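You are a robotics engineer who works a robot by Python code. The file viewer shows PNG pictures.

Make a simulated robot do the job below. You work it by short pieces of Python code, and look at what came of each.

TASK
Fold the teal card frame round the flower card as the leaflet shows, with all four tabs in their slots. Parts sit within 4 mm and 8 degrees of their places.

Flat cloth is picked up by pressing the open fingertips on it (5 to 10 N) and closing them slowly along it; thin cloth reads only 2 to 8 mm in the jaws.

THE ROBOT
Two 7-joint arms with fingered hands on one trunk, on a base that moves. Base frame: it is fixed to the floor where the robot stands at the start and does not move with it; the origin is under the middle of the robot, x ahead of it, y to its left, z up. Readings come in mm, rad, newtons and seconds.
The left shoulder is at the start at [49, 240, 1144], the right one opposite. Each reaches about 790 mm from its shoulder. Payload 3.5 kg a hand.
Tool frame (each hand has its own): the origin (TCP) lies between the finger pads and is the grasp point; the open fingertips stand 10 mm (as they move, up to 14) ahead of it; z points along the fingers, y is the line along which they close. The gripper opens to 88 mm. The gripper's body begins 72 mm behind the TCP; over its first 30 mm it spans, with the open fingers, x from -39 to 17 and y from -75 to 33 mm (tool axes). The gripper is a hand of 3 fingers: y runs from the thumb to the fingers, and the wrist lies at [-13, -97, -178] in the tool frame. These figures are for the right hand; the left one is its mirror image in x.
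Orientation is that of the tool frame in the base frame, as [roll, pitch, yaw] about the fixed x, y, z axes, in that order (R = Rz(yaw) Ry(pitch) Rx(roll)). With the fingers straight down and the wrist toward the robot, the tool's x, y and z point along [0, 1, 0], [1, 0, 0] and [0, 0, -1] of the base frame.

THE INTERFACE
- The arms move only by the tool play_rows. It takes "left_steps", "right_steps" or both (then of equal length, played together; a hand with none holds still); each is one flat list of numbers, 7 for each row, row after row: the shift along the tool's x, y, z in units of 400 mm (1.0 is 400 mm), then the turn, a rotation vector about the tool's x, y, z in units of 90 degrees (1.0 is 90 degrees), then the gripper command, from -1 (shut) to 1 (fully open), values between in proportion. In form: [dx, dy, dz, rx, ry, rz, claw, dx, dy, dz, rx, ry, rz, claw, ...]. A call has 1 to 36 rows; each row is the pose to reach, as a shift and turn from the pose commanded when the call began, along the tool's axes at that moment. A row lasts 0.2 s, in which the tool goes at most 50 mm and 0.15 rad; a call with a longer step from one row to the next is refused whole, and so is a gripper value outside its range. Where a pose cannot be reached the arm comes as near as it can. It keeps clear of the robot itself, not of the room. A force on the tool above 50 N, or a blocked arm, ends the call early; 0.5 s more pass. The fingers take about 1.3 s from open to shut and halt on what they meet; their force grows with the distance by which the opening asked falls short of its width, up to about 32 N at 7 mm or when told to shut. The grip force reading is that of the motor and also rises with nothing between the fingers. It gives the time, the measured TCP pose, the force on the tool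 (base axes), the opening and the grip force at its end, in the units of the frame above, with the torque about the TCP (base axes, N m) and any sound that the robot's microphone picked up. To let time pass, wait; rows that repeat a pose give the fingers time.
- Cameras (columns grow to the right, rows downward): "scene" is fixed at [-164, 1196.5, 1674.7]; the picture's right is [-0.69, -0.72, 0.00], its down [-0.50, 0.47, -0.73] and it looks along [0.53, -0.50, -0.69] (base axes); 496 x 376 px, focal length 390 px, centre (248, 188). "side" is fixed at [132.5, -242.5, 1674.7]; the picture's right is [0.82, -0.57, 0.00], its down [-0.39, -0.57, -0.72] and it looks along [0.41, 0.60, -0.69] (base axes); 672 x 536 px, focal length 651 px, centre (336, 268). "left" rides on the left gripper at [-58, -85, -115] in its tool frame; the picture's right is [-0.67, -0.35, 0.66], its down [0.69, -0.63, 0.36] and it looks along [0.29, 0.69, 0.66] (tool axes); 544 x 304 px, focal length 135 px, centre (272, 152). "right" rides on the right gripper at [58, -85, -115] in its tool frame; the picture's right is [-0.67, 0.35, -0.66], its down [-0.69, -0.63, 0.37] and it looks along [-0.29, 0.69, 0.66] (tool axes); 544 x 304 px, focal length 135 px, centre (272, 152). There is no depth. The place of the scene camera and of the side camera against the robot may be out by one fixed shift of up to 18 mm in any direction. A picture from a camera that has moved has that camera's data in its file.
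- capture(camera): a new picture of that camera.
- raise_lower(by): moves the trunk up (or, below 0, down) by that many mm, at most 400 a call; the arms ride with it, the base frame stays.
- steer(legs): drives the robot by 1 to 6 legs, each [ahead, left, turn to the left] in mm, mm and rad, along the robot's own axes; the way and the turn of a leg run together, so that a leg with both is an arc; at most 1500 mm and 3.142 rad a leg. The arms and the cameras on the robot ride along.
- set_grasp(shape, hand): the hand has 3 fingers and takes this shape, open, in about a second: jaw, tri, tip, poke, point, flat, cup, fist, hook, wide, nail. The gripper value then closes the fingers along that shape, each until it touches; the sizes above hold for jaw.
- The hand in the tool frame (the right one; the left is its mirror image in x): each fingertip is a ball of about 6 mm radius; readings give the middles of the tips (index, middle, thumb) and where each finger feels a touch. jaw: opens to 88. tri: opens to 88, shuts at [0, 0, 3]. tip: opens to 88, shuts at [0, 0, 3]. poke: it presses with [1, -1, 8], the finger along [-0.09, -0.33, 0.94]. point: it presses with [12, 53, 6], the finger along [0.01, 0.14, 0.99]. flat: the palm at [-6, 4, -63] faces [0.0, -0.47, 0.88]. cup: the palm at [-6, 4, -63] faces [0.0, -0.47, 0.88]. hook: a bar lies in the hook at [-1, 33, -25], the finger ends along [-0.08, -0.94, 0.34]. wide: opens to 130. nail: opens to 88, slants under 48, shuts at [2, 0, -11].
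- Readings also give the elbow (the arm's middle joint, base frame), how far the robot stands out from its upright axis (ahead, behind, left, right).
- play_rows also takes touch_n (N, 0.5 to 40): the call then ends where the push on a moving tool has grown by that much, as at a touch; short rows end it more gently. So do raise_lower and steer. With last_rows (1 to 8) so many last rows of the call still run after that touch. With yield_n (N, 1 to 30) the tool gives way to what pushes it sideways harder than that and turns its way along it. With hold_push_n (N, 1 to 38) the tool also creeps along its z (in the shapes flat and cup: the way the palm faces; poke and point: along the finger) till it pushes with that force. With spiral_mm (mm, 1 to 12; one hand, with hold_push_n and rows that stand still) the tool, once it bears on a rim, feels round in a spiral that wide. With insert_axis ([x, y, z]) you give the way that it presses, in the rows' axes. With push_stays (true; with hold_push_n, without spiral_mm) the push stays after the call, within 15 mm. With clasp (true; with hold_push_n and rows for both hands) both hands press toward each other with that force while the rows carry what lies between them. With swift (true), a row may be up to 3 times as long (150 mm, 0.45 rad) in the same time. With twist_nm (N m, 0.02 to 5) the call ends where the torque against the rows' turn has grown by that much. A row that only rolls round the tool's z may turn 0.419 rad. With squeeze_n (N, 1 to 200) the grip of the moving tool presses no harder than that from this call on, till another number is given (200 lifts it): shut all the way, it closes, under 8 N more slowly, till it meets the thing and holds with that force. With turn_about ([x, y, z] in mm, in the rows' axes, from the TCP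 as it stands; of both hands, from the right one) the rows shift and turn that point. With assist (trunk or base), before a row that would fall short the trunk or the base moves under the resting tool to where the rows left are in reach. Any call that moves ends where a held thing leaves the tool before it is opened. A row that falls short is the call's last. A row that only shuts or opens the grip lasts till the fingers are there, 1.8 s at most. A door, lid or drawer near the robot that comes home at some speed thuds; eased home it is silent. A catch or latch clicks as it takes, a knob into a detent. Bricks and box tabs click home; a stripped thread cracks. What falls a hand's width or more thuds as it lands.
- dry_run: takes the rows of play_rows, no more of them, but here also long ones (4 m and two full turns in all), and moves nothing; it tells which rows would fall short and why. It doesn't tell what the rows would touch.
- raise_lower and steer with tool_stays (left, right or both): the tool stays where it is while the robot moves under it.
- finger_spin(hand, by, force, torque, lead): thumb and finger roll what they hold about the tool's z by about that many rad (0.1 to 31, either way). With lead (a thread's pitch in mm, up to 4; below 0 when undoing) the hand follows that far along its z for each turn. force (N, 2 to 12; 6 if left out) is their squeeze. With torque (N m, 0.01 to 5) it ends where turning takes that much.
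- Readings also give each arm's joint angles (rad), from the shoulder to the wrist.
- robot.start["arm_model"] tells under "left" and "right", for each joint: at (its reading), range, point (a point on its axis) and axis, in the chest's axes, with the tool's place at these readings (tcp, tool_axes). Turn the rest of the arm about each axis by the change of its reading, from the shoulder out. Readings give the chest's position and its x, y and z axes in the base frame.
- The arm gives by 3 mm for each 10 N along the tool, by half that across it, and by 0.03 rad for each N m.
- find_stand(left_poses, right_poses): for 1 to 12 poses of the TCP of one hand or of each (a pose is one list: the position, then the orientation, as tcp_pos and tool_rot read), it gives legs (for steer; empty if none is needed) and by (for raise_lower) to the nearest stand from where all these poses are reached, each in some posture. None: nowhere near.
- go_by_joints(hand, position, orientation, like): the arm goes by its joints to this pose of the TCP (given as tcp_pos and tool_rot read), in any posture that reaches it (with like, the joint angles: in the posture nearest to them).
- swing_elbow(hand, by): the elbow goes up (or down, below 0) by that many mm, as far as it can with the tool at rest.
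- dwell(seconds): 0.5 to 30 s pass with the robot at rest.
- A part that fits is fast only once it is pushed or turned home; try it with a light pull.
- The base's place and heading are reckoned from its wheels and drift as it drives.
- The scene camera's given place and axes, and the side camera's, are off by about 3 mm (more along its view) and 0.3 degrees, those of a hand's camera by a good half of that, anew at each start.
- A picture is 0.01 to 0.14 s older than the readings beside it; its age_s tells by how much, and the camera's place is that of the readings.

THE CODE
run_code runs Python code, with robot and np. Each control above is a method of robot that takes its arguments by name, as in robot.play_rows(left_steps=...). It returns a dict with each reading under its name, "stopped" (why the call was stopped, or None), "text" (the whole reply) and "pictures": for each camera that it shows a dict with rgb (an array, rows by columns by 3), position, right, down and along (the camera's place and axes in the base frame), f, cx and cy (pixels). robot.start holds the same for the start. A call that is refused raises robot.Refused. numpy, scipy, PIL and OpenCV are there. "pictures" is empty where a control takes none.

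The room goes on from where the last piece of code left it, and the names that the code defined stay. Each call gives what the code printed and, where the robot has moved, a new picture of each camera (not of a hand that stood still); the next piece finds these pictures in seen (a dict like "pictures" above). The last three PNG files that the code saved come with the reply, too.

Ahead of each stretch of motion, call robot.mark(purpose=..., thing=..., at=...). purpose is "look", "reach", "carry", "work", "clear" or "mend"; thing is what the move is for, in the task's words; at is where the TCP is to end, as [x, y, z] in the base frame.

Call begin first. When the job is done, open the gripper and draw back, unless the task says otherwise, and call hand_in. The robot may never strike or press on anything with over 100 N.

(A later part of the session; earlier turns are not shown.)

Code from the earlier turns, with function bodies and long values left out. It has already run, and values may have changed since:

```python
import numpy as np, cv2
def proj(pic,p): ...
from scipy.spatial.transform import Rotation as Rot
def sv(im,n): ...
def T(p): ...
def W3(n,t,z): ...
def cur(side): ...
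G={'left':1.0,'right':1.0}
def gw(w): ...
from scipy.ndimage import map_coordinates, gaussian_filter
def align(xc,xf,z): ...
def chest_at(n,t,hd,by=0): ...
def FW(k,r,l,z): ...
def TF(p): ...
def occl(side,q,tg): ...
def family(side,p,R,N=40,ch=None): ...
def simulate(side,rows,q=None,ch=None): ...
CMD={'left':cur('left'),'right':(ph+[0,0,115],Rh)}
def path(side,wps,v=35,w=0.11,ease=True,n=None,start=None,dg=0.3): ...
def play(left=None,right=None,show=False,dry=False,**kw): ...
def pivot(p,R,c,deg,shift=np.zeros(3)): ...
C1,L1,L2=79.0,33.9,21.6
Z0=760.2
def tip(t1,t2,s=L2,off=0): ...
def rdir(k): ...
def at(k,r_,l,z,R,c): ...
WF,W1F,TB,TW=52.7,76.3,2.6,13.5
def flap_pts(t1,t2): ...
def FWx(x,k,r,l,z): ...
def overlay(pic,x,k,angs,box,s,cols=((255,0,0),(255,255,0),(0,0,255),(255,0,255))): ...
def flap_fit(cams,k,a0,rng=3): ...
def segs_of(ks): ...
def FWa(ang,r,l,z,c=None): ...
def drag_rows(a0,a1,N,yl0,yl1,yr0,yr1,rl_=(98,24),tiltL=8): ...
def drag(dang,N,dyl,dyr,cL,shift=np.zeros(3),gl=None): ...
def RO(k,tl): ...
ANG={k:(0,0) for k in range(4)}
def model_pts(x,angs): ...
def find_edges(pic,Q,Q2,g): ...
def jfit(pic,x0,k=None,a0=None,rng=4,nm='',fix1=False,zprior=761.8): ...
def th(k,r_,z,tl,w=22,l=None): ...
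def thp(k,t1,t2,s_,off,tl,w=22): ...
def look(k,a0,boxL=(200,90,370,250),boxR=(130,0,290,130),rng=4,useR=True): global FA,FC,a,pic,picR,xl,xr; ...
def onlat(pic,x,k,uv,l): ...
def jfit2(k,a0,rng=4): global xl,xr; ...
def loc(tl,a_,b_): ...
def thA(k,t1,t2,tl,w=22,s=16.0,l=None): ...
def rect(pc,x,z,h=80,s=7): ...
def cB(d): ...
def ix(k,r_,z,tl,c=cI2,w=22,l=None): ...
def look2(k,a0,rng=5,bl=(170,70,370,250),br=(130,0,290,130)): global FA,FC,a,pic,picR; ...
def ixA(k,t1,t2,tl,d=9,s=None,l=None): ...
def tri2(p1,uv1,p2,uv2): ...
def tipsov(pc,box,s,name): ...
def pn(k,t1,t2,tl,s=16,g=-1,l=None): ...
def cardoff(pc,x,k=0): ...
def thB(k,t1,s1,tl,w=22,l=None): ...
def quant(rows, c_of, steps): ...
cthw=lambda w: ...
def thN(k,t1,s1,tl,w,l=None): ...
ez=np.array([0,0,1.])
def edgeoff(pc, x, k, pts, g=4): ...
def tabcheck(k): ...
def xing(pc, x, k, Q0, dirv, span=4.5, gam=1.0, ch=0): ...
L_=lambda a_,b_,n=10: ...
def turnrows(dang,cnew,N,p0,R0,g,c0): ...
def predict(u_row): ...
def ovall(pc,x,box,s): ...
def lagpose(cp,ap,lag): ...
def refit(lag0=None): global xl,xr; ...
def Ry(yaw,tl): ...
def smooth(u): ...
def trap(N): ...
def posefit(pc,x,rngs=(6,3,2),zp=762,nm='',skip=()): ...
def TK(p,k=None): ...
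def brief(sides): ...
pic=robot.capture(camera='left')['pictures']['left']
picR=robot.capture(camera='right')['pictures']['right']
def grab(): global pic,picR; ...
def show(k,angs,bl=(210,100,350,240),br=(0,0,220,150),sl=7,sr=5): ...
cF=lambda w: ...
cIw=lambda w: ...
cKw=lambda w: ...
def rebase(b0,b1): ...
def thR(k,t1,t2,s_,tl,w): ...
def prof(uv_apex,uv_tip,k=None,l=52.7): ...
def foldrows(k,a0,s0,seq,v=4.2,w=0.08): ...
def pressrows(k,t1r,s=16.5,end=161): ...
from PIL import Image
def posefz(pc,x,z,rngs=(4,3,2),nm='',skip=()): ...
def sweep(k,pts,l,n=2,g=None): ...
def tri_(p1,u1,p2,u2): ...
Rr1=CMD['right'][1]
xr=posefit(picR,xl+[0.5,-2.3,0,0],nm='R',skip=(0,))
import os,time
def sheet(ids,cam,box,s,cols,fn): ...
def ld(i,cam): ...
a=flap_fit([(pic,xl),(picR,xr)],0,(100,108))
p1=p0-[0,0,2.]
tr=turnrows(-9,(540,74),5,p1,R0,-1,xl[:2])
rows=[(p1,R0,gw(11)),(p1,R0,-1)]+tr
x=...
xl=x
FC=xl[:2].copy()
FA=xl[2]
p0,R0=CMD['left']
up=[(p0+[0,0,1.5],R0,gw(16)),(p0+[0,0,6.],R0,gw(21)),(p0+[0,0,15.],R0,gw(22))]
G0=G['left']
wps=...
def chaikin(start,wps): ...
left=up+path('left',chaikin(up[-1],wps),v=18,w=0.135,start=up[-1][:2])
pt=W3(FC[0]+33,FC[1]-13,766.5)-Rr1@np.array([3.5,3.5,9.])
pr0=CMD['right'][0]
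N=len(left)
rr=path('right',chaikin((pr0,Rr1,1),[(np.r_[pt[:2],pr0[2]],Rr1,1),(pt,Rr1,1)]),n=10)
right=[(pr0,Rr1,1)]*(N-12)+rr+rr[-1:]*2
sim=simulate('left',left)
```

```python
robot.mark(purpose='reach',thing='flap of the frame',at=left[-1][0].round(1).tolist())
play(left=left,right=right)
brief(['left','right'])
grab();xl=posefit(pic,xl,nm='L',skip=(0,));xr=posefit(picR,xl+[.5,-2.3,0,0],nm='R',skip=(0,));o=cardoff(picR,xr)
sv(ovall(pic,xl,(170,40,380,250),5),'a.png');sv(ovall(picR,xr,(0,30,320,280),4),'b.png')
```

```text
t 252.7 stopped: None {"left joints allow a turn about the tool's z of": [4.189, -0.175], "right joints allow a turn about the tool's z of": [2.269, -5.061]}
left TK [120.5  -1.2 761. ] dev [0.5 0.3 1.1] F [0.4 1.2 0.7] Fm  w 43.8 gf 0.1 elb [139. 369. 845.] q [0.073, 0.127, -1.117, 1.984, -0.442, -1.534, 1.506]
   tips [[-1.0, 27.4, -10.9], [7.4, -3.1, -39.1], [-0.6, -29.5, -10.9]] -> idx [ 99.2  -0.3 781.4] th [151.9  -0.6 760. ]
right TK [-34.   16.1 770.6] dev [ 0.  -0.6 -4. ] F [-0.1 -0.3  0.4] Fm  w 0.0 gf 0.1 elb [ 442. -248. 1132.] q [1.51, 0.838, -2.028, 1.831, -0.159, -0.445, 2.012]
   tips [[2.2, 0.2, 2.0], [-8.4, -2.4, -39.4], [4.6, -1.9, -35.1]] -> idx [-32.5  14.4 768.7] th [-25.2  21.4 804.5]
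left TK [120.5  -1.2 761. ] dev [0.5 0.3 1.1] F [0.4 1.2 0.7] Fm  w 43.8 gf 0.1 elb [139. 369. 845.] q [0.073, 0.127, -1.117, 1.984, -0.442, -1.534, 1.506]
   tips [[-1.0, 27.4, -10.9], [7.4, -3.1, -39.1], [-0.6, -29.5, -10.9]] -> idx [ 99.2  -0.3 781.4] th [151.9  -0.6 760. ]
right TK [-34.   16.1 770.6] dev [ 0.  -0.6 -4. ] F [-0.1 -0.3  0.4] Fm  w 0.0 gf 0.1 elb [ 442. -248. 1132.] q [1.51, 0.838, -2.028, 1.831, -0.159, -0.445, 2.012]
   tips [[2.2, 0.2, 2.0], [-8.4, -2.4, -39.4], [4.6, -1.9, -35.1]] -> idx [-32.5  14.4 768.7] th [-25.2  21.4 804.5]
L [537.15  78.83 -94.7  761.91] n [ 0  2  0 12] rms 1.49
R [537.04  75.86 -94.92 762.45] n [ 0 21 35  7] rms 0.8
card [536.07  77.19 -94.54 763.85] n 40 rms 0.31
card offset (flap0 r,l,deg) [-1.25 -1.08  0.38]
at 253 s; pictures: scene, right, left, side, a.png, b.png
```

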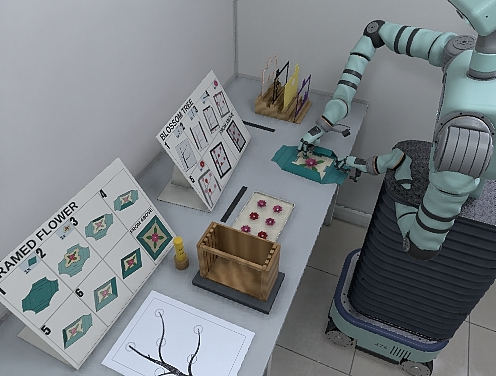

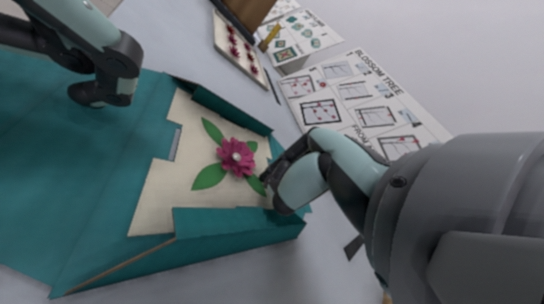

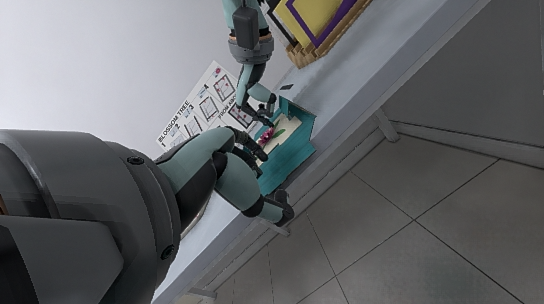

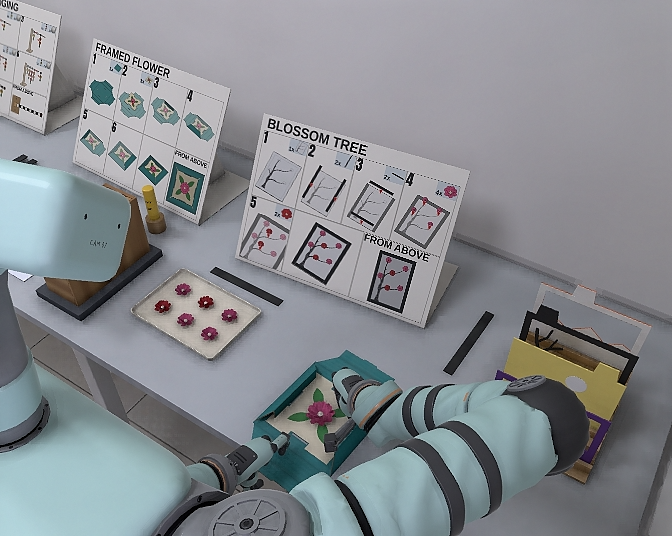

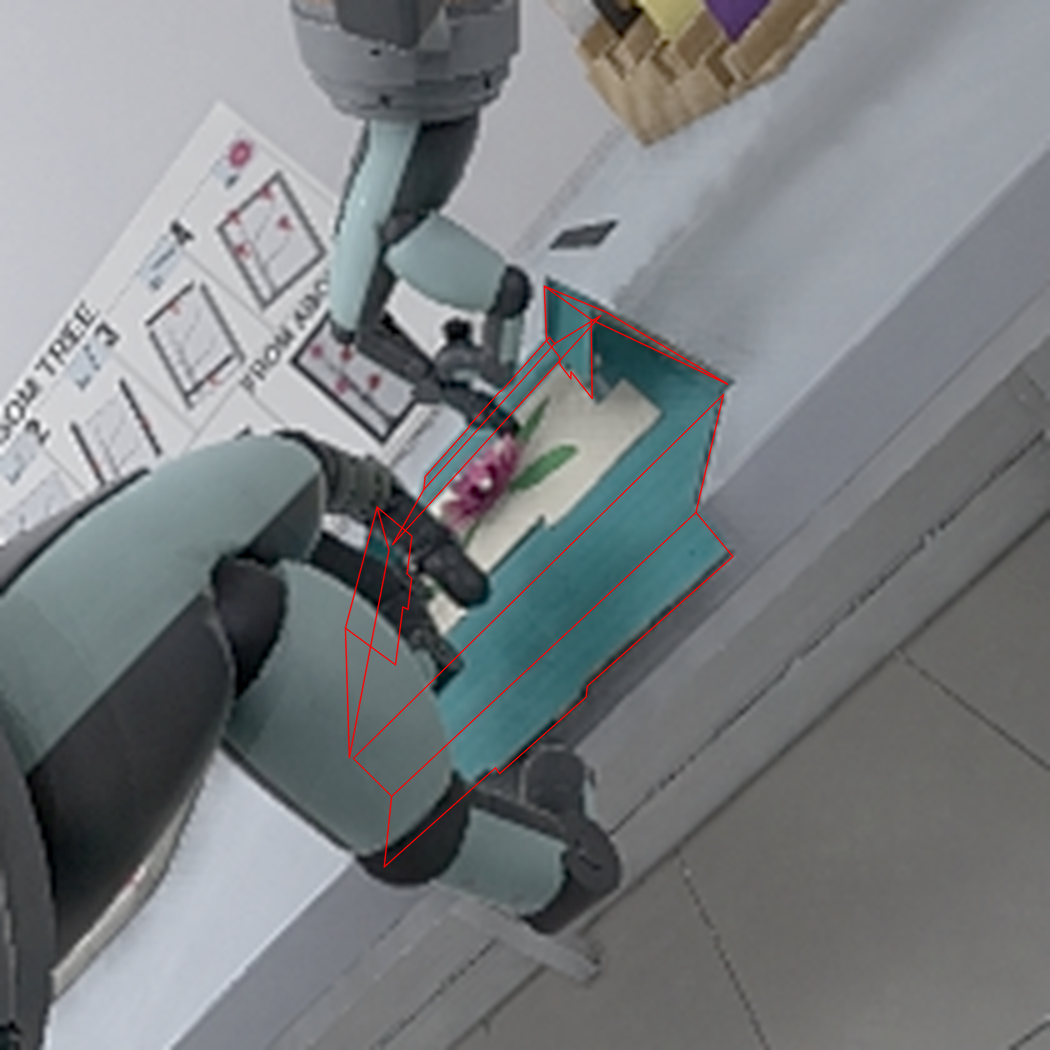

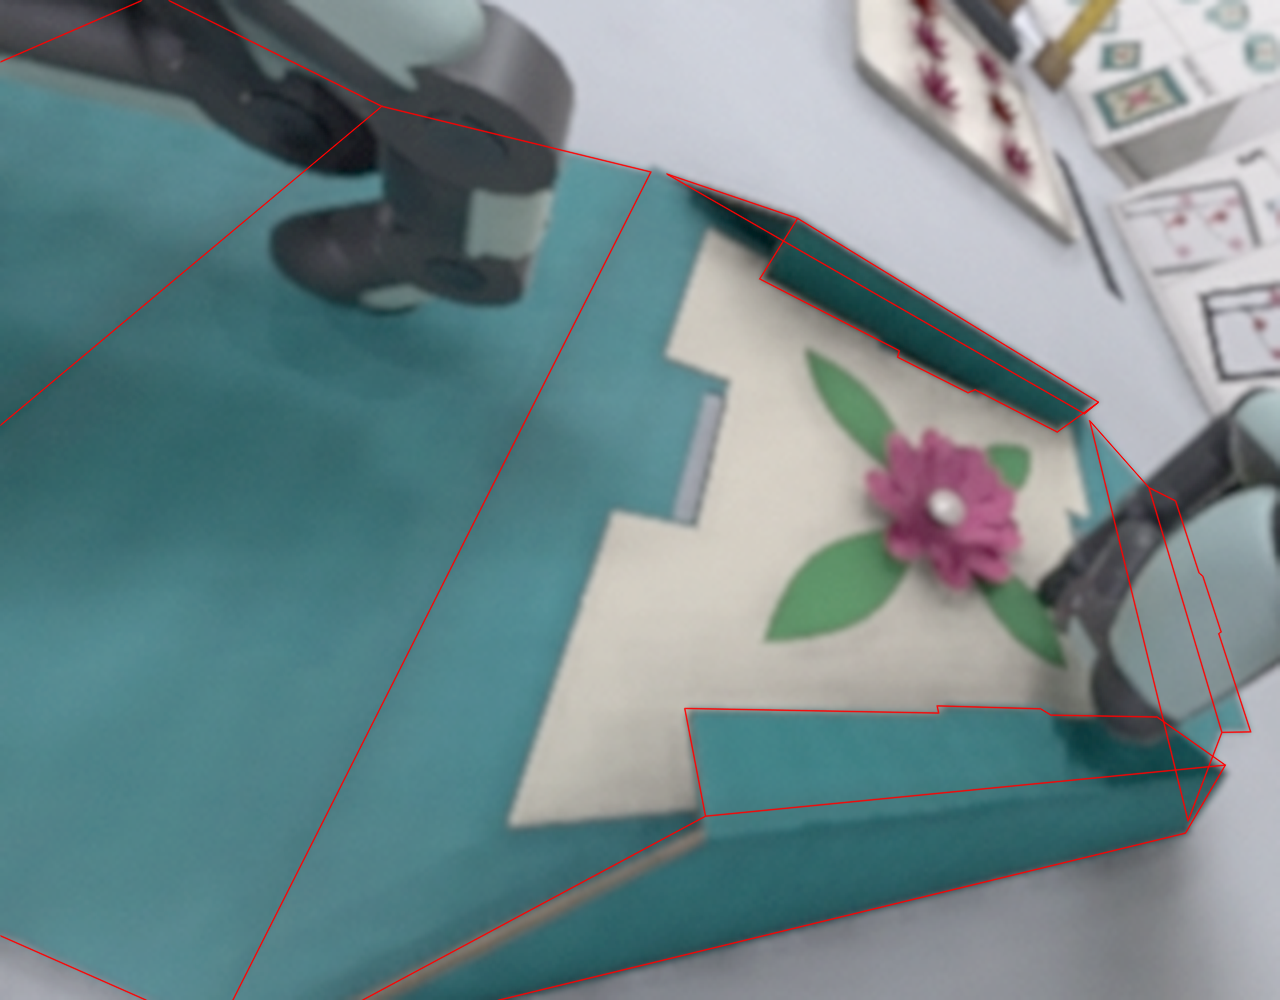

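```python
FC=np.array([536.7,77.0]);FA=-94.8
p,R=cur('right');CMD['right']=(p.copy(),Rr1)
robot.mark(purpose='work',thing='flower card',at=(p-[0,0,1]).round(1).tolist())
play(right=[(p-[0,0,1.],Rr1,1),(p-[0,0,2.],Rr1,1),(p-[0,0,2.],Rr1,1)],hold_push_n=9,push_stays=True)
def raise_rows(k):
    r1=path('left',chaikin((*CMD['left'],G['left']),[th(k,150,750,-22,45),th(k,133.5,750.5,-22,45)]),v=6,ease=False)
    seq=[(0,0,19.7,-22,45),(5,5,19.8,-21.5,43),(12,11,20,-20,39),(22,20,19.2,-15,33),(36,21,18.1,-10,27),(48,21,17.1,-6,22),(60,21,16.2,-2,18)]
    r2=path('left',[thR(k,*s_) for s_ in seq],v=5,w=0.06,start=r1[-1][:2])
    return r1+quant(r2,cthw,[45,39,33,27,22,18])
rows=raise_rows(3);print(len(rows))
robot.mark(purpose='work',thing='flap of the frame',at=rows[-1][0].round(1).tolist())
play(left=rows)
brief(['left','right'])
grab();xl=posefit(pic,np.r_[FC,FA,762],nm='L',skip=(0,3));xr=posefit(picR,xr,nm='R',skip=(0,3));o=cardoff(picR,xr)
show(3,[(67,10),(60,21)],bl=(190,40,380,250),br=(0,0,320,280),sl=5,sr=4)
```

```text
t 253.8 stopped: None {'right_still pressing with': 9, 'right_touch': [[4.2, 3.0, 9.3], None, None], "right joints allow a turn about the tool's z of": [2.269, -5.061]}
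right TK [-33.6  17.2 770.4] dev [ 0.2 -0.2  2.8] F [ 0.8 -0.2 11.7] Fm  w 0.0 gf 0.1 elb [ 443. -249. 1129.] q [1.501, 0.838, -2.018, 1.824, -0.166, -0.436, 2.007]
   tips [[2.4, -1.0, 2.3], [-8.4, -2.4, -39.4], [5.0, -3.3, -35.7]] -> idx [-31.3  16.3 767.9] th [-23.6  23.7 804.6]
   right touch at [[-32.7, 10.8, 762.0], '-', '-']
17
t 257.7 stopped: None {'left_touch': [None, None, [-1.7, -7.5, -14.3]], 'right_still pressing with': 9, 'right_touch': [[4.1, 2.8, 9.2], None, None], "left joints allow a turn about the tool's z of": [3.665, 0.0]}
left TK [ 89.2  -1.4 793.4] dev [-0.5  0.1  0.1] F [ 0.5 -0.2  0. ] Fm  w 17.0 gf 0.0 elb [181. 309. 849.] q [0.197, -0.079, -0.843, 2.019, 0.148, -1.941, 1.29]
   tips [[-1.2, 12.2, -12.2], [7.4, -2.2, -48.7], [-1.9, -13.5, -12.2]] -> idx [ 77.4  -0.2 806. ] th [103.1   0.4 805.2]
   left touch at ['-', '-', [97.2, 0.2, 807.4]]
   right touch at [[-32.8, 11.7, 762.3], '-', '-']
left TK [ 89.2  -1.4 793.4] dev [-0.5  0.1  0.1] F [ 0.5 -0.2  0. ] Fm  w 17.0 gf 0.0 elb [181. 309. 849.] q [0.197, -0.079, -0.843, 2.019, 0.148, -1.941, 1.29]
   tips [[-1.2, 12.2, -12.2], [7.4, -2.2, -48.7], [-1.9, -13.5, -12.2]] -> idx [ 77.4  -0.2 806. ] th [103.1   0.4 805.2]
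right TK [-33.7  17.8 770.7] dev [0.1 0.5 3.1] F [-0.1  0.8  8.9] Fm  w 0.0 gf 0.1 elb [ 441. -251. 1133.] q [1.499, 0.838, -2.019, 1.824, -0.164, -0.436, 2.007]
   tips [[1.9, 0.8, 2.6], [-8.4, -2.4, -39.4], [4.5, -2.0, -34.7]] -> idx [-32.8  15.7 768.3] th [-24.9  23.4 804.2]
L [ 598.58   27.82 -179.2   762.  ] n [0 0 3 0] rms 0.09
R [535.67  74.92 -94.23 763.04] n [ 0 23 20  0] rms 0.91
card [535.58  77.35 -94.34 764.44] n 31 rms 0.46
card offset (flap0 r,l,deg) [-2.41 -0.27 -0.11]
at 258 s; pictures: scene, left, side, a.png, b.png
```

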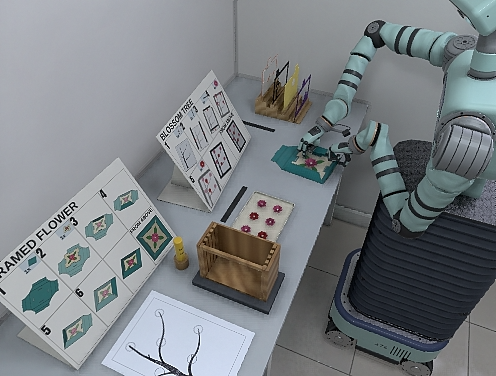

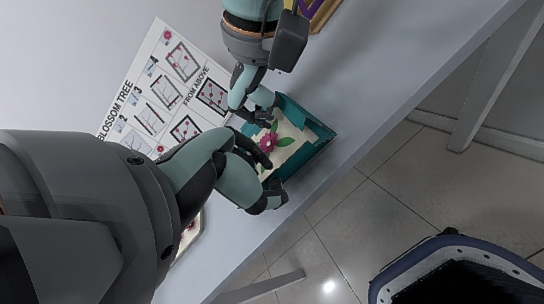

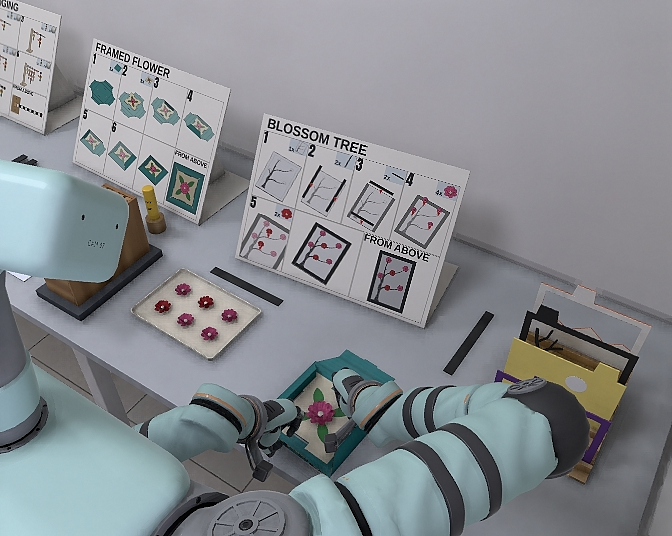

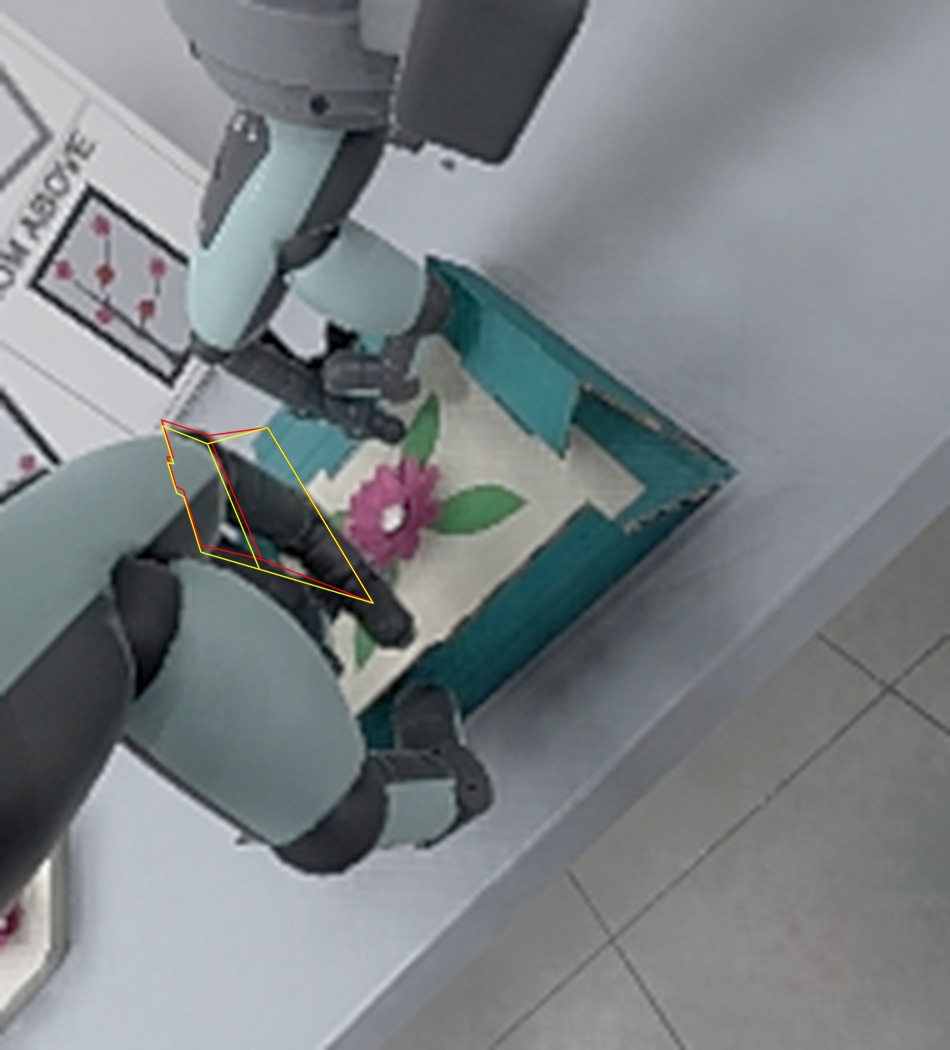

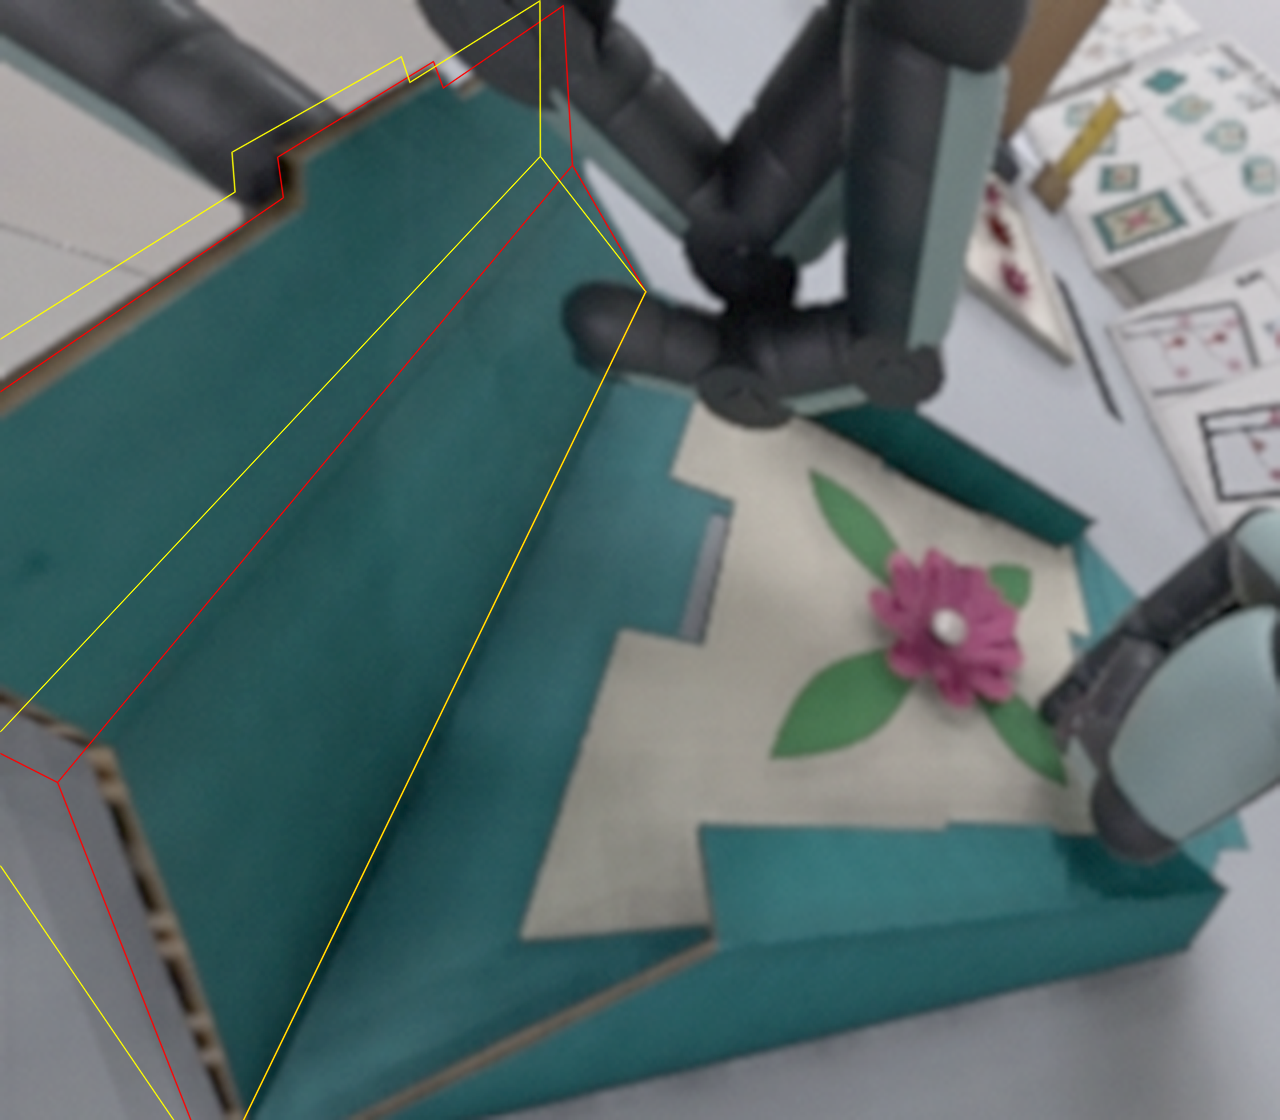

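```python
xl=np.r_[FC,FA,762.];xr=np.array([537.04,75.86,-94.92,762.45])
p0,R0=CMD['left'];p1=p0+rdir(3)*2+ez*1
robot.mark(purpose='work',thing='flap of the frame',at=p1.round(1).tolist())
play(left=[((p0+p1)/2,R0,gw(9)),(p1,R0,-1),(p1,R0,-1)],squeeze_n=10)
brief(['left'])
rows=foldrows(3,(67,9),16.2,[(61,28,8),(55,45,16),(48,62,22),(41,80,26),(35,94,28),(32,103,28)])
pr,Rr=cur('right');cr=pr+Rr@np.array([58,-85,-115.])
print(len(rows),[round(np.linalg.norm(p+R@np.array([-58,-85,-115.])-cr)) for p,R,g in rows])
play(left=rows,dry=True)
```

```text
t 258.9 stopped: None {'left_touch': [[0.4, 0.7, -8.7], None, [-2.4, -1.6, -15.0]], 'right_still pressing with': 9, 'right_touch': [[4.0, 2.1, 9.3], None, None], "left joints allow a turn about the tool's z of": [3.665, 0.0]}
left TK [ 91.1  -0.2 793.9] dev [-0.7  1.3 -0.4] F [-0.4 -0.7  0.9] Fm  w 5.8 gf 10.2 elb [189. 314. 848.] q [0.223, -0.052, -0.866, 2.026, 0.185, -1.974, 1.344]
   tips [[-2.4, 5.0, -13.0], [7.0, -3.2, -46.8], [-1.8, -7.2, -14.3]] -> idx [ 86.5   2.2 807.1] th [ 98.7   1.5 808. ]
   left touch at [[90.7, -0.6, 802.6], '-', [93.2, 2.1, 808.8]]
   right touch at [[-32.4, 11.9, 762.4], '-', '-']
left TK [ 91.1  -0.2 793.9] dev [-0.7  1.3 -0.4] F [-0.4 -0.7  0.9] Fm  w 5.8 gf 10.2 elb [189. 314. 848.] q [0.223, -0.052, -0.866, 2.026, 0.185, -1.974, 1.344]
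   tips [[-2.4, 5.0, -13.0], [7.0, -3.2, -46.8], [-1.8, -7.2, -14.3]] -> idx [ 86.5   2.2 807.1] th [ 98.7   1.5 808. ]
10 [115, 112, 107, 102, 97, 91, 85, 79, 76, 75]
every row is in reach
at 259 s; pictures: scene, left, side
```

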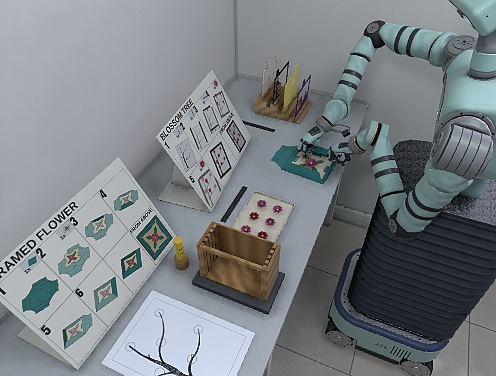

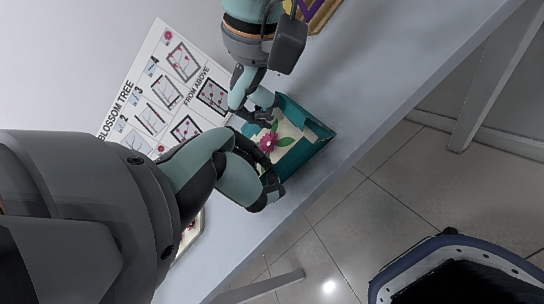

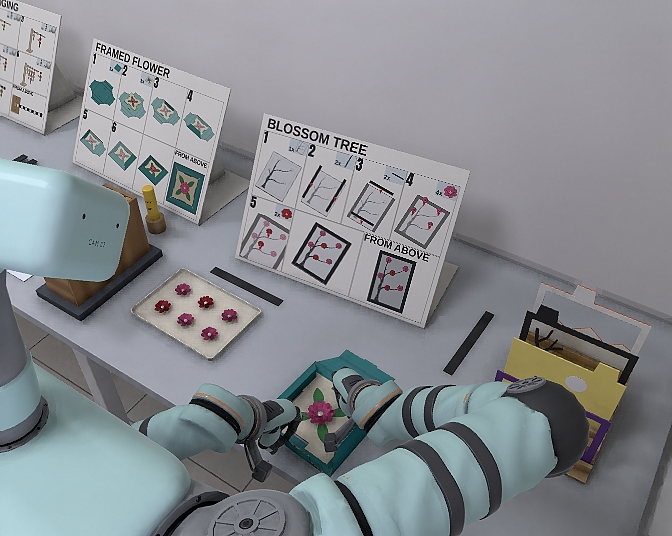

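```python
robot.mark(purpose='work',thing='flap of the frame',at=rows[-1][0].round(1).tolist())
play(left=rows,squeeze_n=10)
brief(['left','right'])
grab()
show(3,[(32,103),(38,90)],bl=(190,40,380,250),br=(0,0,320,280),sl=5,sr=4)
```

```text
t 262.4 stopped: None {'left_touch': [[-3.3, 0.6, -12.1], None, [0.8, -2.9, -6.5]], 'right_still pressing with': 9, 'right_touch': [[4.8, -1.4, 6.9], None, None], "left joints allow a turn about the tool's z of": [2.793, -0.524]}
left TK [100.7  -1.6 779.7] dev [ 1.8 -0.1  1.9] F [ 3.6 -1.5  2.9] Fm  w 0.1 gf 10.3 elb [380. 377. 941.] q [0.906, 0.281, -1.096, 1.803, 1.428, -2.171, 2.087]
   tips [[-3.4, 3.9, -10.2], [6.8, -2.3, -49.4], [-2.4, -7.2, -11.6]] -> idx [ 92.5   1.8 786.8] th [101.6   0.7 793.3]
   left touch at [[94.5, 1.7, 790.1], '-', [100.2, -2.5, 786.8]]
   right touch at [[-29.2, 16.7, 763.0], '-', '-']
left TK [100.7  -1.6 779.7] dev [ 1.8 -0.1  1.9] F [ 3.6 -1.5  2.9] Fm  w 0.1 gf 10.3 elb [380. 377. 941.] q [0.906, 0.281, -1.096, 1.803, 1.428, -2.171, 2.087]
   tips [[-3.4, 3.9, -10.2], [6.8, -2.3, -49.4], [-2.4, -7.2, -11.6]] -> idx [ 92.5   1.8 786.8] th [101.6   0.7 793.3]
right TK [-33.2  19.3 770. ] dev [0.6 2.  2.4] F [0.1 1.3 9.6] Fm  w 0.0 gf 0.0 elb [ 442. -251. 1131.] q [1.497, 0.838, -2.019, 1.822, -0.164, -0.438, 2.005]
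   tips [[2.3, -4.2, 0.7], [-8.4, -2.4, -39.4], [4.4, -2.0, -33.8]] -> idx [-29.2  21.5 768.4] th [-24.7  24.7 802.6]
at 262 s; pictures: scene, left, side, a.png, b.png
```

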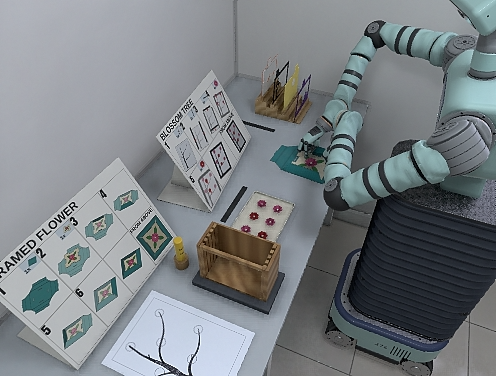

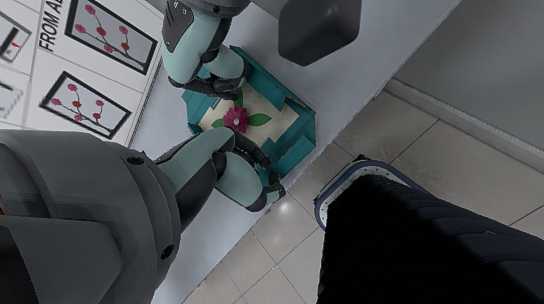

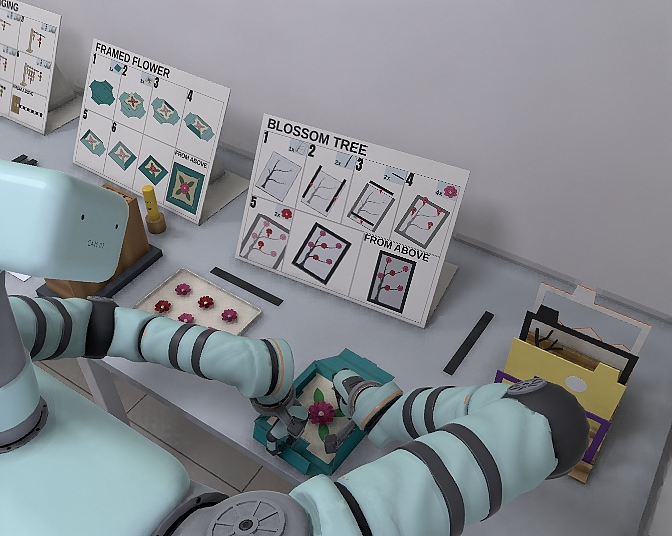

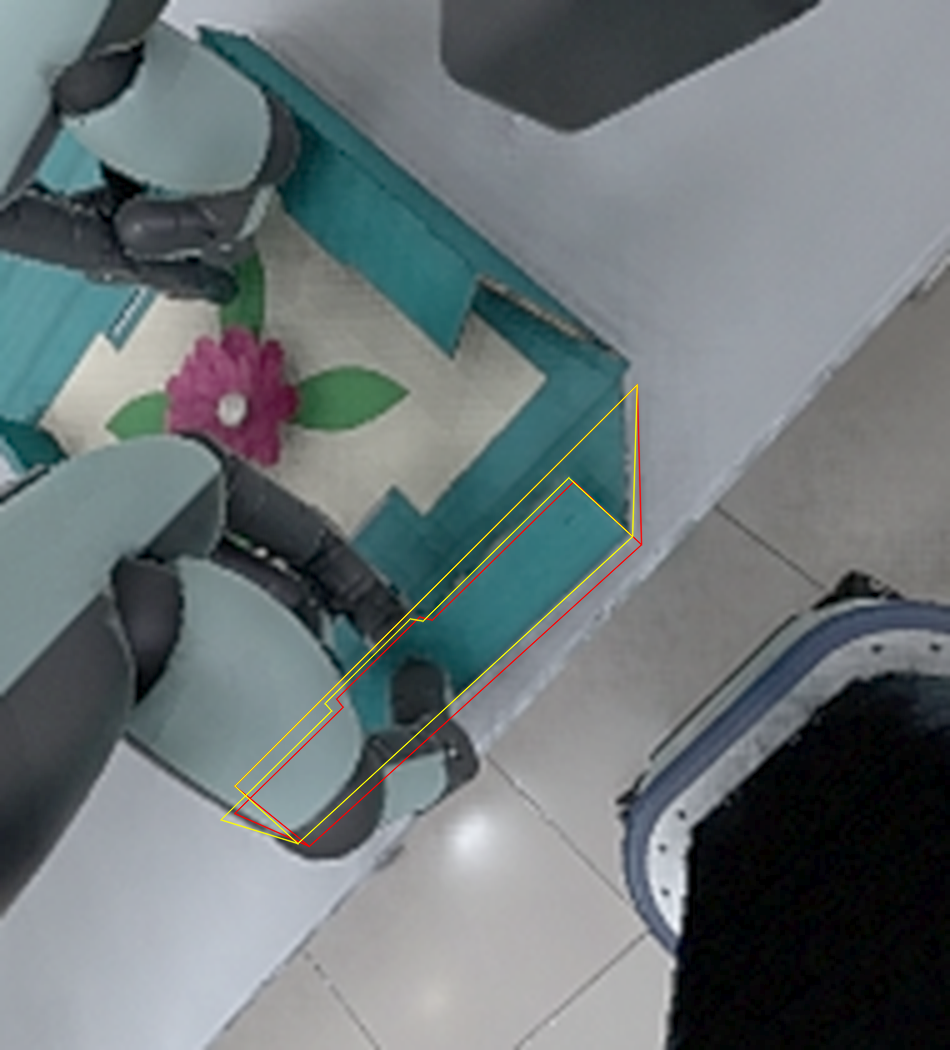

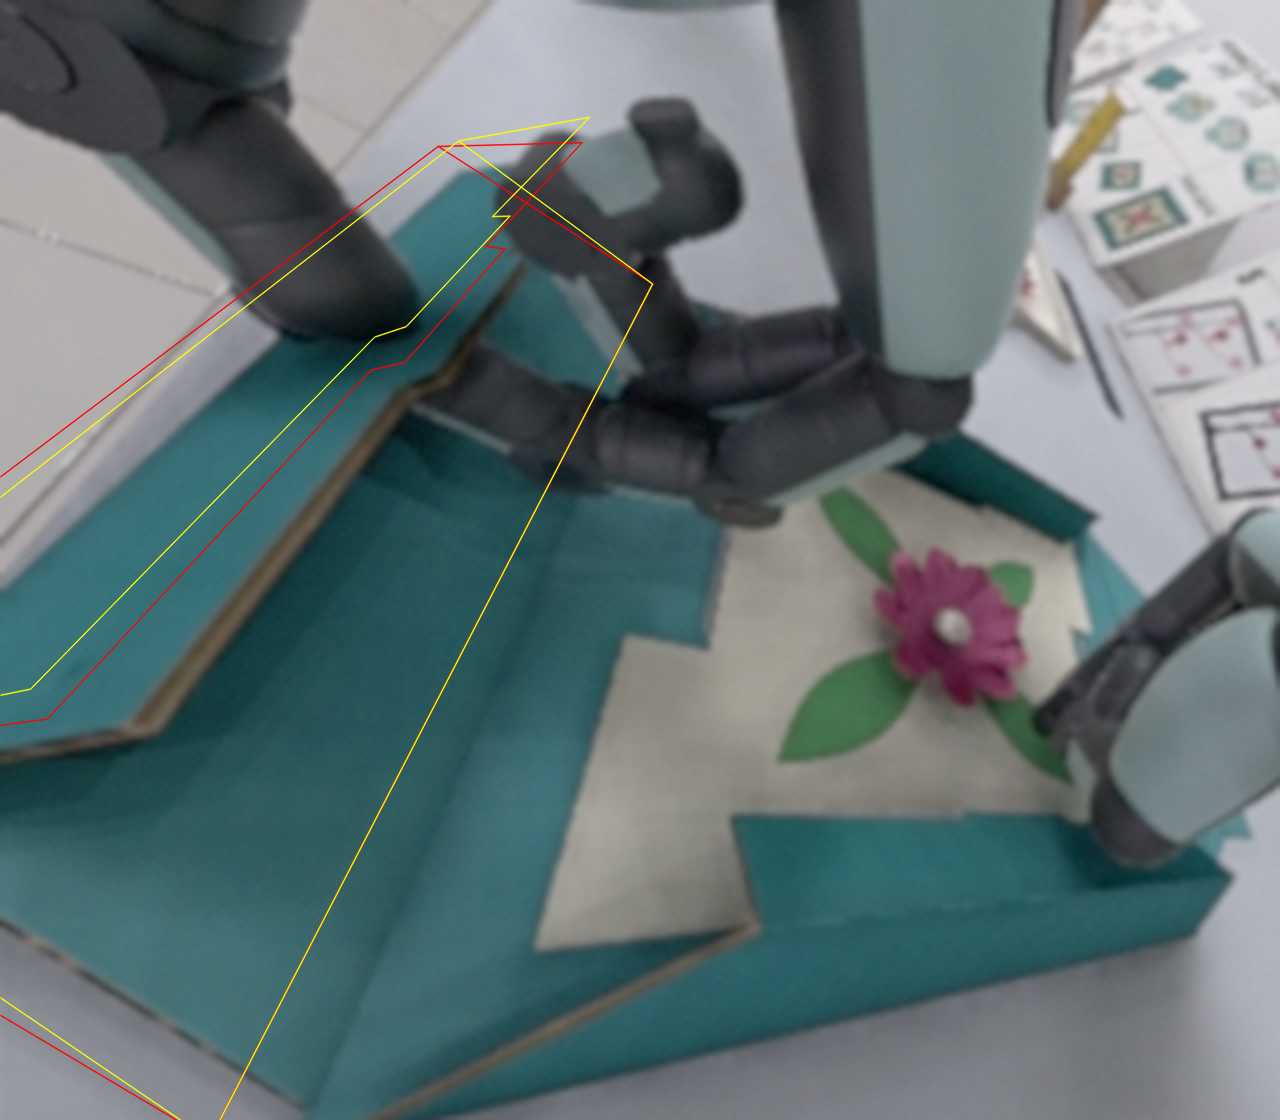

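```python
def model_pts(x,angs):
    out=[];tg=[];kk=[]
    for k in range(4):
        Q=np.array([FWx(x,k,*q) for q in flap_pts(*angs[k])])
        for i,n_ in ((0,9),(1,5),(2,9),(4,6),(6,9),(7,5),(8,9)):
            for u in np.linspace(.12,.88,n_): out.append(Q[i]*(1-u)+Q[i+1]*u);tg.append(out[-1]+(Q[i+1]-Q[i])*.01);kk.append(k)
        if angs[k][1]>60:
            t1,t2=angs[k];b=np.radians(t1+t2/2-90);a=tip(t1,t2,0)+0.9*np.array([np.cos(b),np.sin(b)])
            Q=np.array([FWx(x,k,a[0],l_,a[1]) for l_ in (-WF,WF)])
            for u in np.linspace(.05,.95,20): out.append(Q[0]*(1-u)+Q[1]*u);tg.append(out[-1]+(Q[1]-Q[0])*.01);kk.append(k)
        if angs[k][0]>100:
            Q=np.array([FWx(x,k,*q,Z0) for q in ((C1+.5,-W1F),(C1+.5,W1F))])
            for u in np.linspace(.05,.95,24): out.append(Q[0]*(1-u)+Q[1]*u);tg.append(out[-1]+(Q[1]-Q[0])*.01);kk.append(k)
    return np.array(out),np.array(tg),np.array(kk)
xl=np.array([540,76,-93,762.]);xr=np.array([540.5,75,-93,762.])
a=jfit2(3,np.array([33.,103]),rng=6);ANG[3]=tuple(a);a=jfit2(3,a,rng=3);ANG[3]=tuple(a)
o=cardoff(picR,xr);o2=cardoff(pic,xl)
sv(ovall(pic,xl,(170,30,340,220),6),'a.png');sv(ovall(picR,xr,(0,0,320,290),4),'b.png')
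```

```text
Traceback (most recent call last):
  File "code158", line 16, in <module>
    a=jfit2(3,np.array([33.,103]),rng=6);ANG[3]=tuple(a);a=jfit2(3,a,rng=3);ANG[3]=tuple(a)
  File "code76", line 17, in jfit2
    v=least_squares(fn,v,loss='soft_l1',f_scale=.3,max_nfev=10).x
      ~~~~~~~~~~~~~^^^^^^^^^^^^^^^^^^^^^^^^^^^^^^^^^^^^^^^^^^^^
  File "code76", line 16, in <lambda>
    fn=lambda v:np.concatenate([((proj(pc,mp(x,v[8:])[0][idx])-ob)*nr[idx]).sum(1) for (pc,x),(idx,ob,nr,kk) in zip(((pic,v[:4]),(picR,v[4:8])),E)]+[[(v[3]-762.8)*.6,(v[7]-762)*.6,(v[2]-v[6])*1.0],(v[8:]-a0)*.01])
                                          ~~~~~~~~~~~~~~^^^^^
IndexError: index 306 is out of bounds for axis 0 with size 296
at 262 s; pictures: none, as the robot has not moved
```

```python
from scipy.ndimage import maximum_filter,minimum_filter,binary_dilation,binary_erosion,binary_opening
def obsmask(pc):
    I=pc['rgb'].astype(float);Is=gaussian_filter(I,(.6,.6,0));R_,G_,B_=Is[...,0],Is[...,1],Is[...,2]
    tl=(R_<.68*G_)&(B_>.85*G_)&(G_>22)
    bg=(R_>.9*G_)&(R_<1.2*G_)&(G_>88)&(B_>.75*G_)
    tl=binary_opening(tl);bg2=binary_opening(bg,np.ones((2,2)))
    oth=binary_opening(~tl&~bg,np.ones((4,4)))
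    nt=binary_dilation(tl,iterations=3);nb=binary_dilation(bg2,iterations=3)
    R0=I[...,0];hi=maximum_filter(np.where(bg2,R_,0),7);lo=minimum_filter(np.where(tl,R_,255),7)
    t=np.where(nt&nb&(hi>lo+30),np.clip((hi-R0)/np.maximum(hi-lo,1),0,1),tl.astype(float))
    valid=((nt&nb)|tl|bg2)&~binary_dilation(oth,iterations=2)
    return t,valid
def fw_(x,k,P):
    a=np.radians(x[2]+90*k);P=np.asarray(P,float);n=x[0]+P[:,0]*np.cos(a)-P[:,1]*np.sin(a);t=x[1]+P[:,0]*np.sin(a)+P[:,1]*np.cos(a)
    return W0+n[:,None]*Wn+t[:,None]*Wt+(P[:,2]+x[3]-761)[:,None]*ez
W0=W3(0,0,0);Wn=W3(1,0,0)-W0;Wt=W3(0,1,0)-W0
def render(pc,x,angs,co,S=3):
    H,W=pc['rgb'].shape[:2];m=np.zeros((H*S,W*S),np.uint8)
    def pj(Q): return np.round(((proj(pc,Q)+.5)*S-.5)*16).astype(np.int32)
    def hull(Q,v): cv2.fillConvexPoly(m,cv2.convexHull(pj(Q)),v,cv2.LINE_AA,4)
    hull(fw_(x,0,[(a*79,b*79,z) for a in(-1,1) for b in(-1,1) for z in(759.4,761)]),255)
    for k in range(4): hull(fw_(x,k,[(r_,l_,760.6) for r_ in(54.2,57.0) for l_ in(-15,15)]),0)
    c_,s_=np.cos(np.radians(x[2])),np.sin(np.radians(x[2]));xc=[x[0]+co[0]*c_-co[1]*s_,x[1]+co[0]*s_+co[1]*c_,x[2]+co[2],x[3]]
    Q=np.vstack([fw_(xc,k,[(64,-64,762.4),(64,-18.3,762.4),(52,-18.3,762.4),(52,18.3,762.4),(64,18.3,762.4)]) for k in range(4)]);cv2.fillPoly(m,[pj(Q)],0,cv2.LINE_AA,4)
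    for k in range(4):
        t1,t2=angs[k];a=np.radians(t1);b=np.radians(t1+t2);n1=.8*np.array([np.sin(a),-np.cos(a)]);n2=.8*np.array([np.sin(b),-np.cos(b)]);c0=np.array([C1,Z0]);A_=tip(t1,t2,0);B_=tip(t1,t2);C_=tip(t1,t2,L2+TB)
        for (p,wp),(q,wq),n_ in (((c0,W1F),(A_,WF),n1),((A_,WF),(B_,WF),n2),((B_,TW),(C_,TW),n2)):
            P=np.array([((u+s*n_)[0],e*w_,(u+s*n_)[1]) for u,w_ in((p,wp),(q,wq)) for s in(-1,1) for e in(-1,1)])
            if t1>100: P[:,2]=np.maximum(P[:,2],761)
            hull(fw_(x,k,P),255)
    return cv2.resize(m,(W,H),interpolation=cv2.INTER_AREA)/255.
CO=np.array([-1.25,-1.1,.4])
def rfit(ks=(),cams='LR',sig=(2.0,1.0,.7),card=True):
    global xl,xr,CO
    cs=[(pic,0),(picR,1)];cs=[c for c,n in zip(cs,'LR') if n in cams];O=[obsmask(c[0]) for c in cs]
    v=np.r_[xl,xr,CO,np.ravel([ANG[k] for k in ks])].astype(float);v0=v.copy();h=np.r_[[.4]*11,[1.]*(2*len(ks))]
    def un(v):
        an=dict(ANG)
        for i,k in enumerate(ks): an[k]=tuple(v[11+2*i:13+2*i])
        return an
    for sg in sig:
        for it in range(4):
            M=[render(c[0],v[4*c[1]:4*c[1]+4],un(v),v[8:11]) for c in cs]
            band=[(maximum_filter(m,int(4*sg+3))-minimum_filter(m,int(4*sg+3))>.3)&o[1] for m,o in zip(M,O)]
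            def res(v):
                out=[]
                for c,o,b in zip(cs,O,band):
                    m=render(c[0],v[4*c[1]:4*c[1]+4],un(v),v[8:11]);m=cv2.GaussianBlur(m,(0,0),.8 if c[1] else .45)
                    out.append(cv2.GaussianBlur((m-o[0])*o[1],(0,0),sg)[b])
                return np.concatenate(out+[[(v[3]-762)*.5,(v[7]-761.7)*.5,(v[2]-v[6])*.5],(v-v0)*.02])
            r0=res(v);J=np.stack([(res(v+np.eye(len(v))[i]*h[i])-res(v-np.eye(len(v))[i]*h[i]))/(2*h[i]) for i in range(len(v))],1)
            if not card: J[:,8:11]=0
            w=1/np.sqrt(1+(r0/.2)**2);w[-len(v)-3:]=1
            v=v-np.linalg.lstsq(J*w[:,None],r0*w,rcond=None)[0]
    xl,xr,CO=v[:4],v[4:8],v[8:11];ANG.update({k:tuple(np.round(a,1)) for k,a in un(v).items() if k in ks})
    print('L',xl,'R',xr,'card',CO,{k:tuple(map(float,ANG[k])) for k in ks},'rms',r0.std().round(3))
def rshow(bl=(170,30,380,250),br=(0,0,340,290),sl=5,sr=4):
    for pc,x,b,s,fn in ((pic,xl,bl,sl,'a.png'),(picR,xr,br,sr,'b.png')):
        m=render(pc,x,ANG,CO)[b[1]:b[3],b[0]:b[2]];im=np.array(Image.fromarray(pc['rgb'][b[1]:b[3],b[0]:b[2]]).resize(((b[2]-b[0])*s,(b[3]-b[1])*s),Image.LANCZOS));im=(255*(im/255.)**.75).astype(np.uint8)
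        mm=(cv2.resize(m,None,fx=s,fy=s,interpolation=cv2.INTER_CUBIC)>.5).astype(np.uint8);cv2.drawContours(im,cv2.findContours(mm,cv2.RETR_LIST,cv2.CHAIN_APPROX_NONE)[0],-1,(255,0,0),1);sv(im,fn)
xl=np.array([540,76,-93,762.]);xr=np.array([540.5,75,-93,762.]);ANG[3]=(33,103)
t0=time.time();rfit((0,3));print(time.time()-t0);rshow()
```

```text
L [541.56  78.43 -93.91 759.99] R [541.5   77.49 -94.07 760.11] card [-0.03 -3.67  0.64] {0: (107.6, 116.6), 3: (29.0, 97.4)} rms 0.123
2.5511300563812256
at 262 s; pictures: a.png, b.png
```

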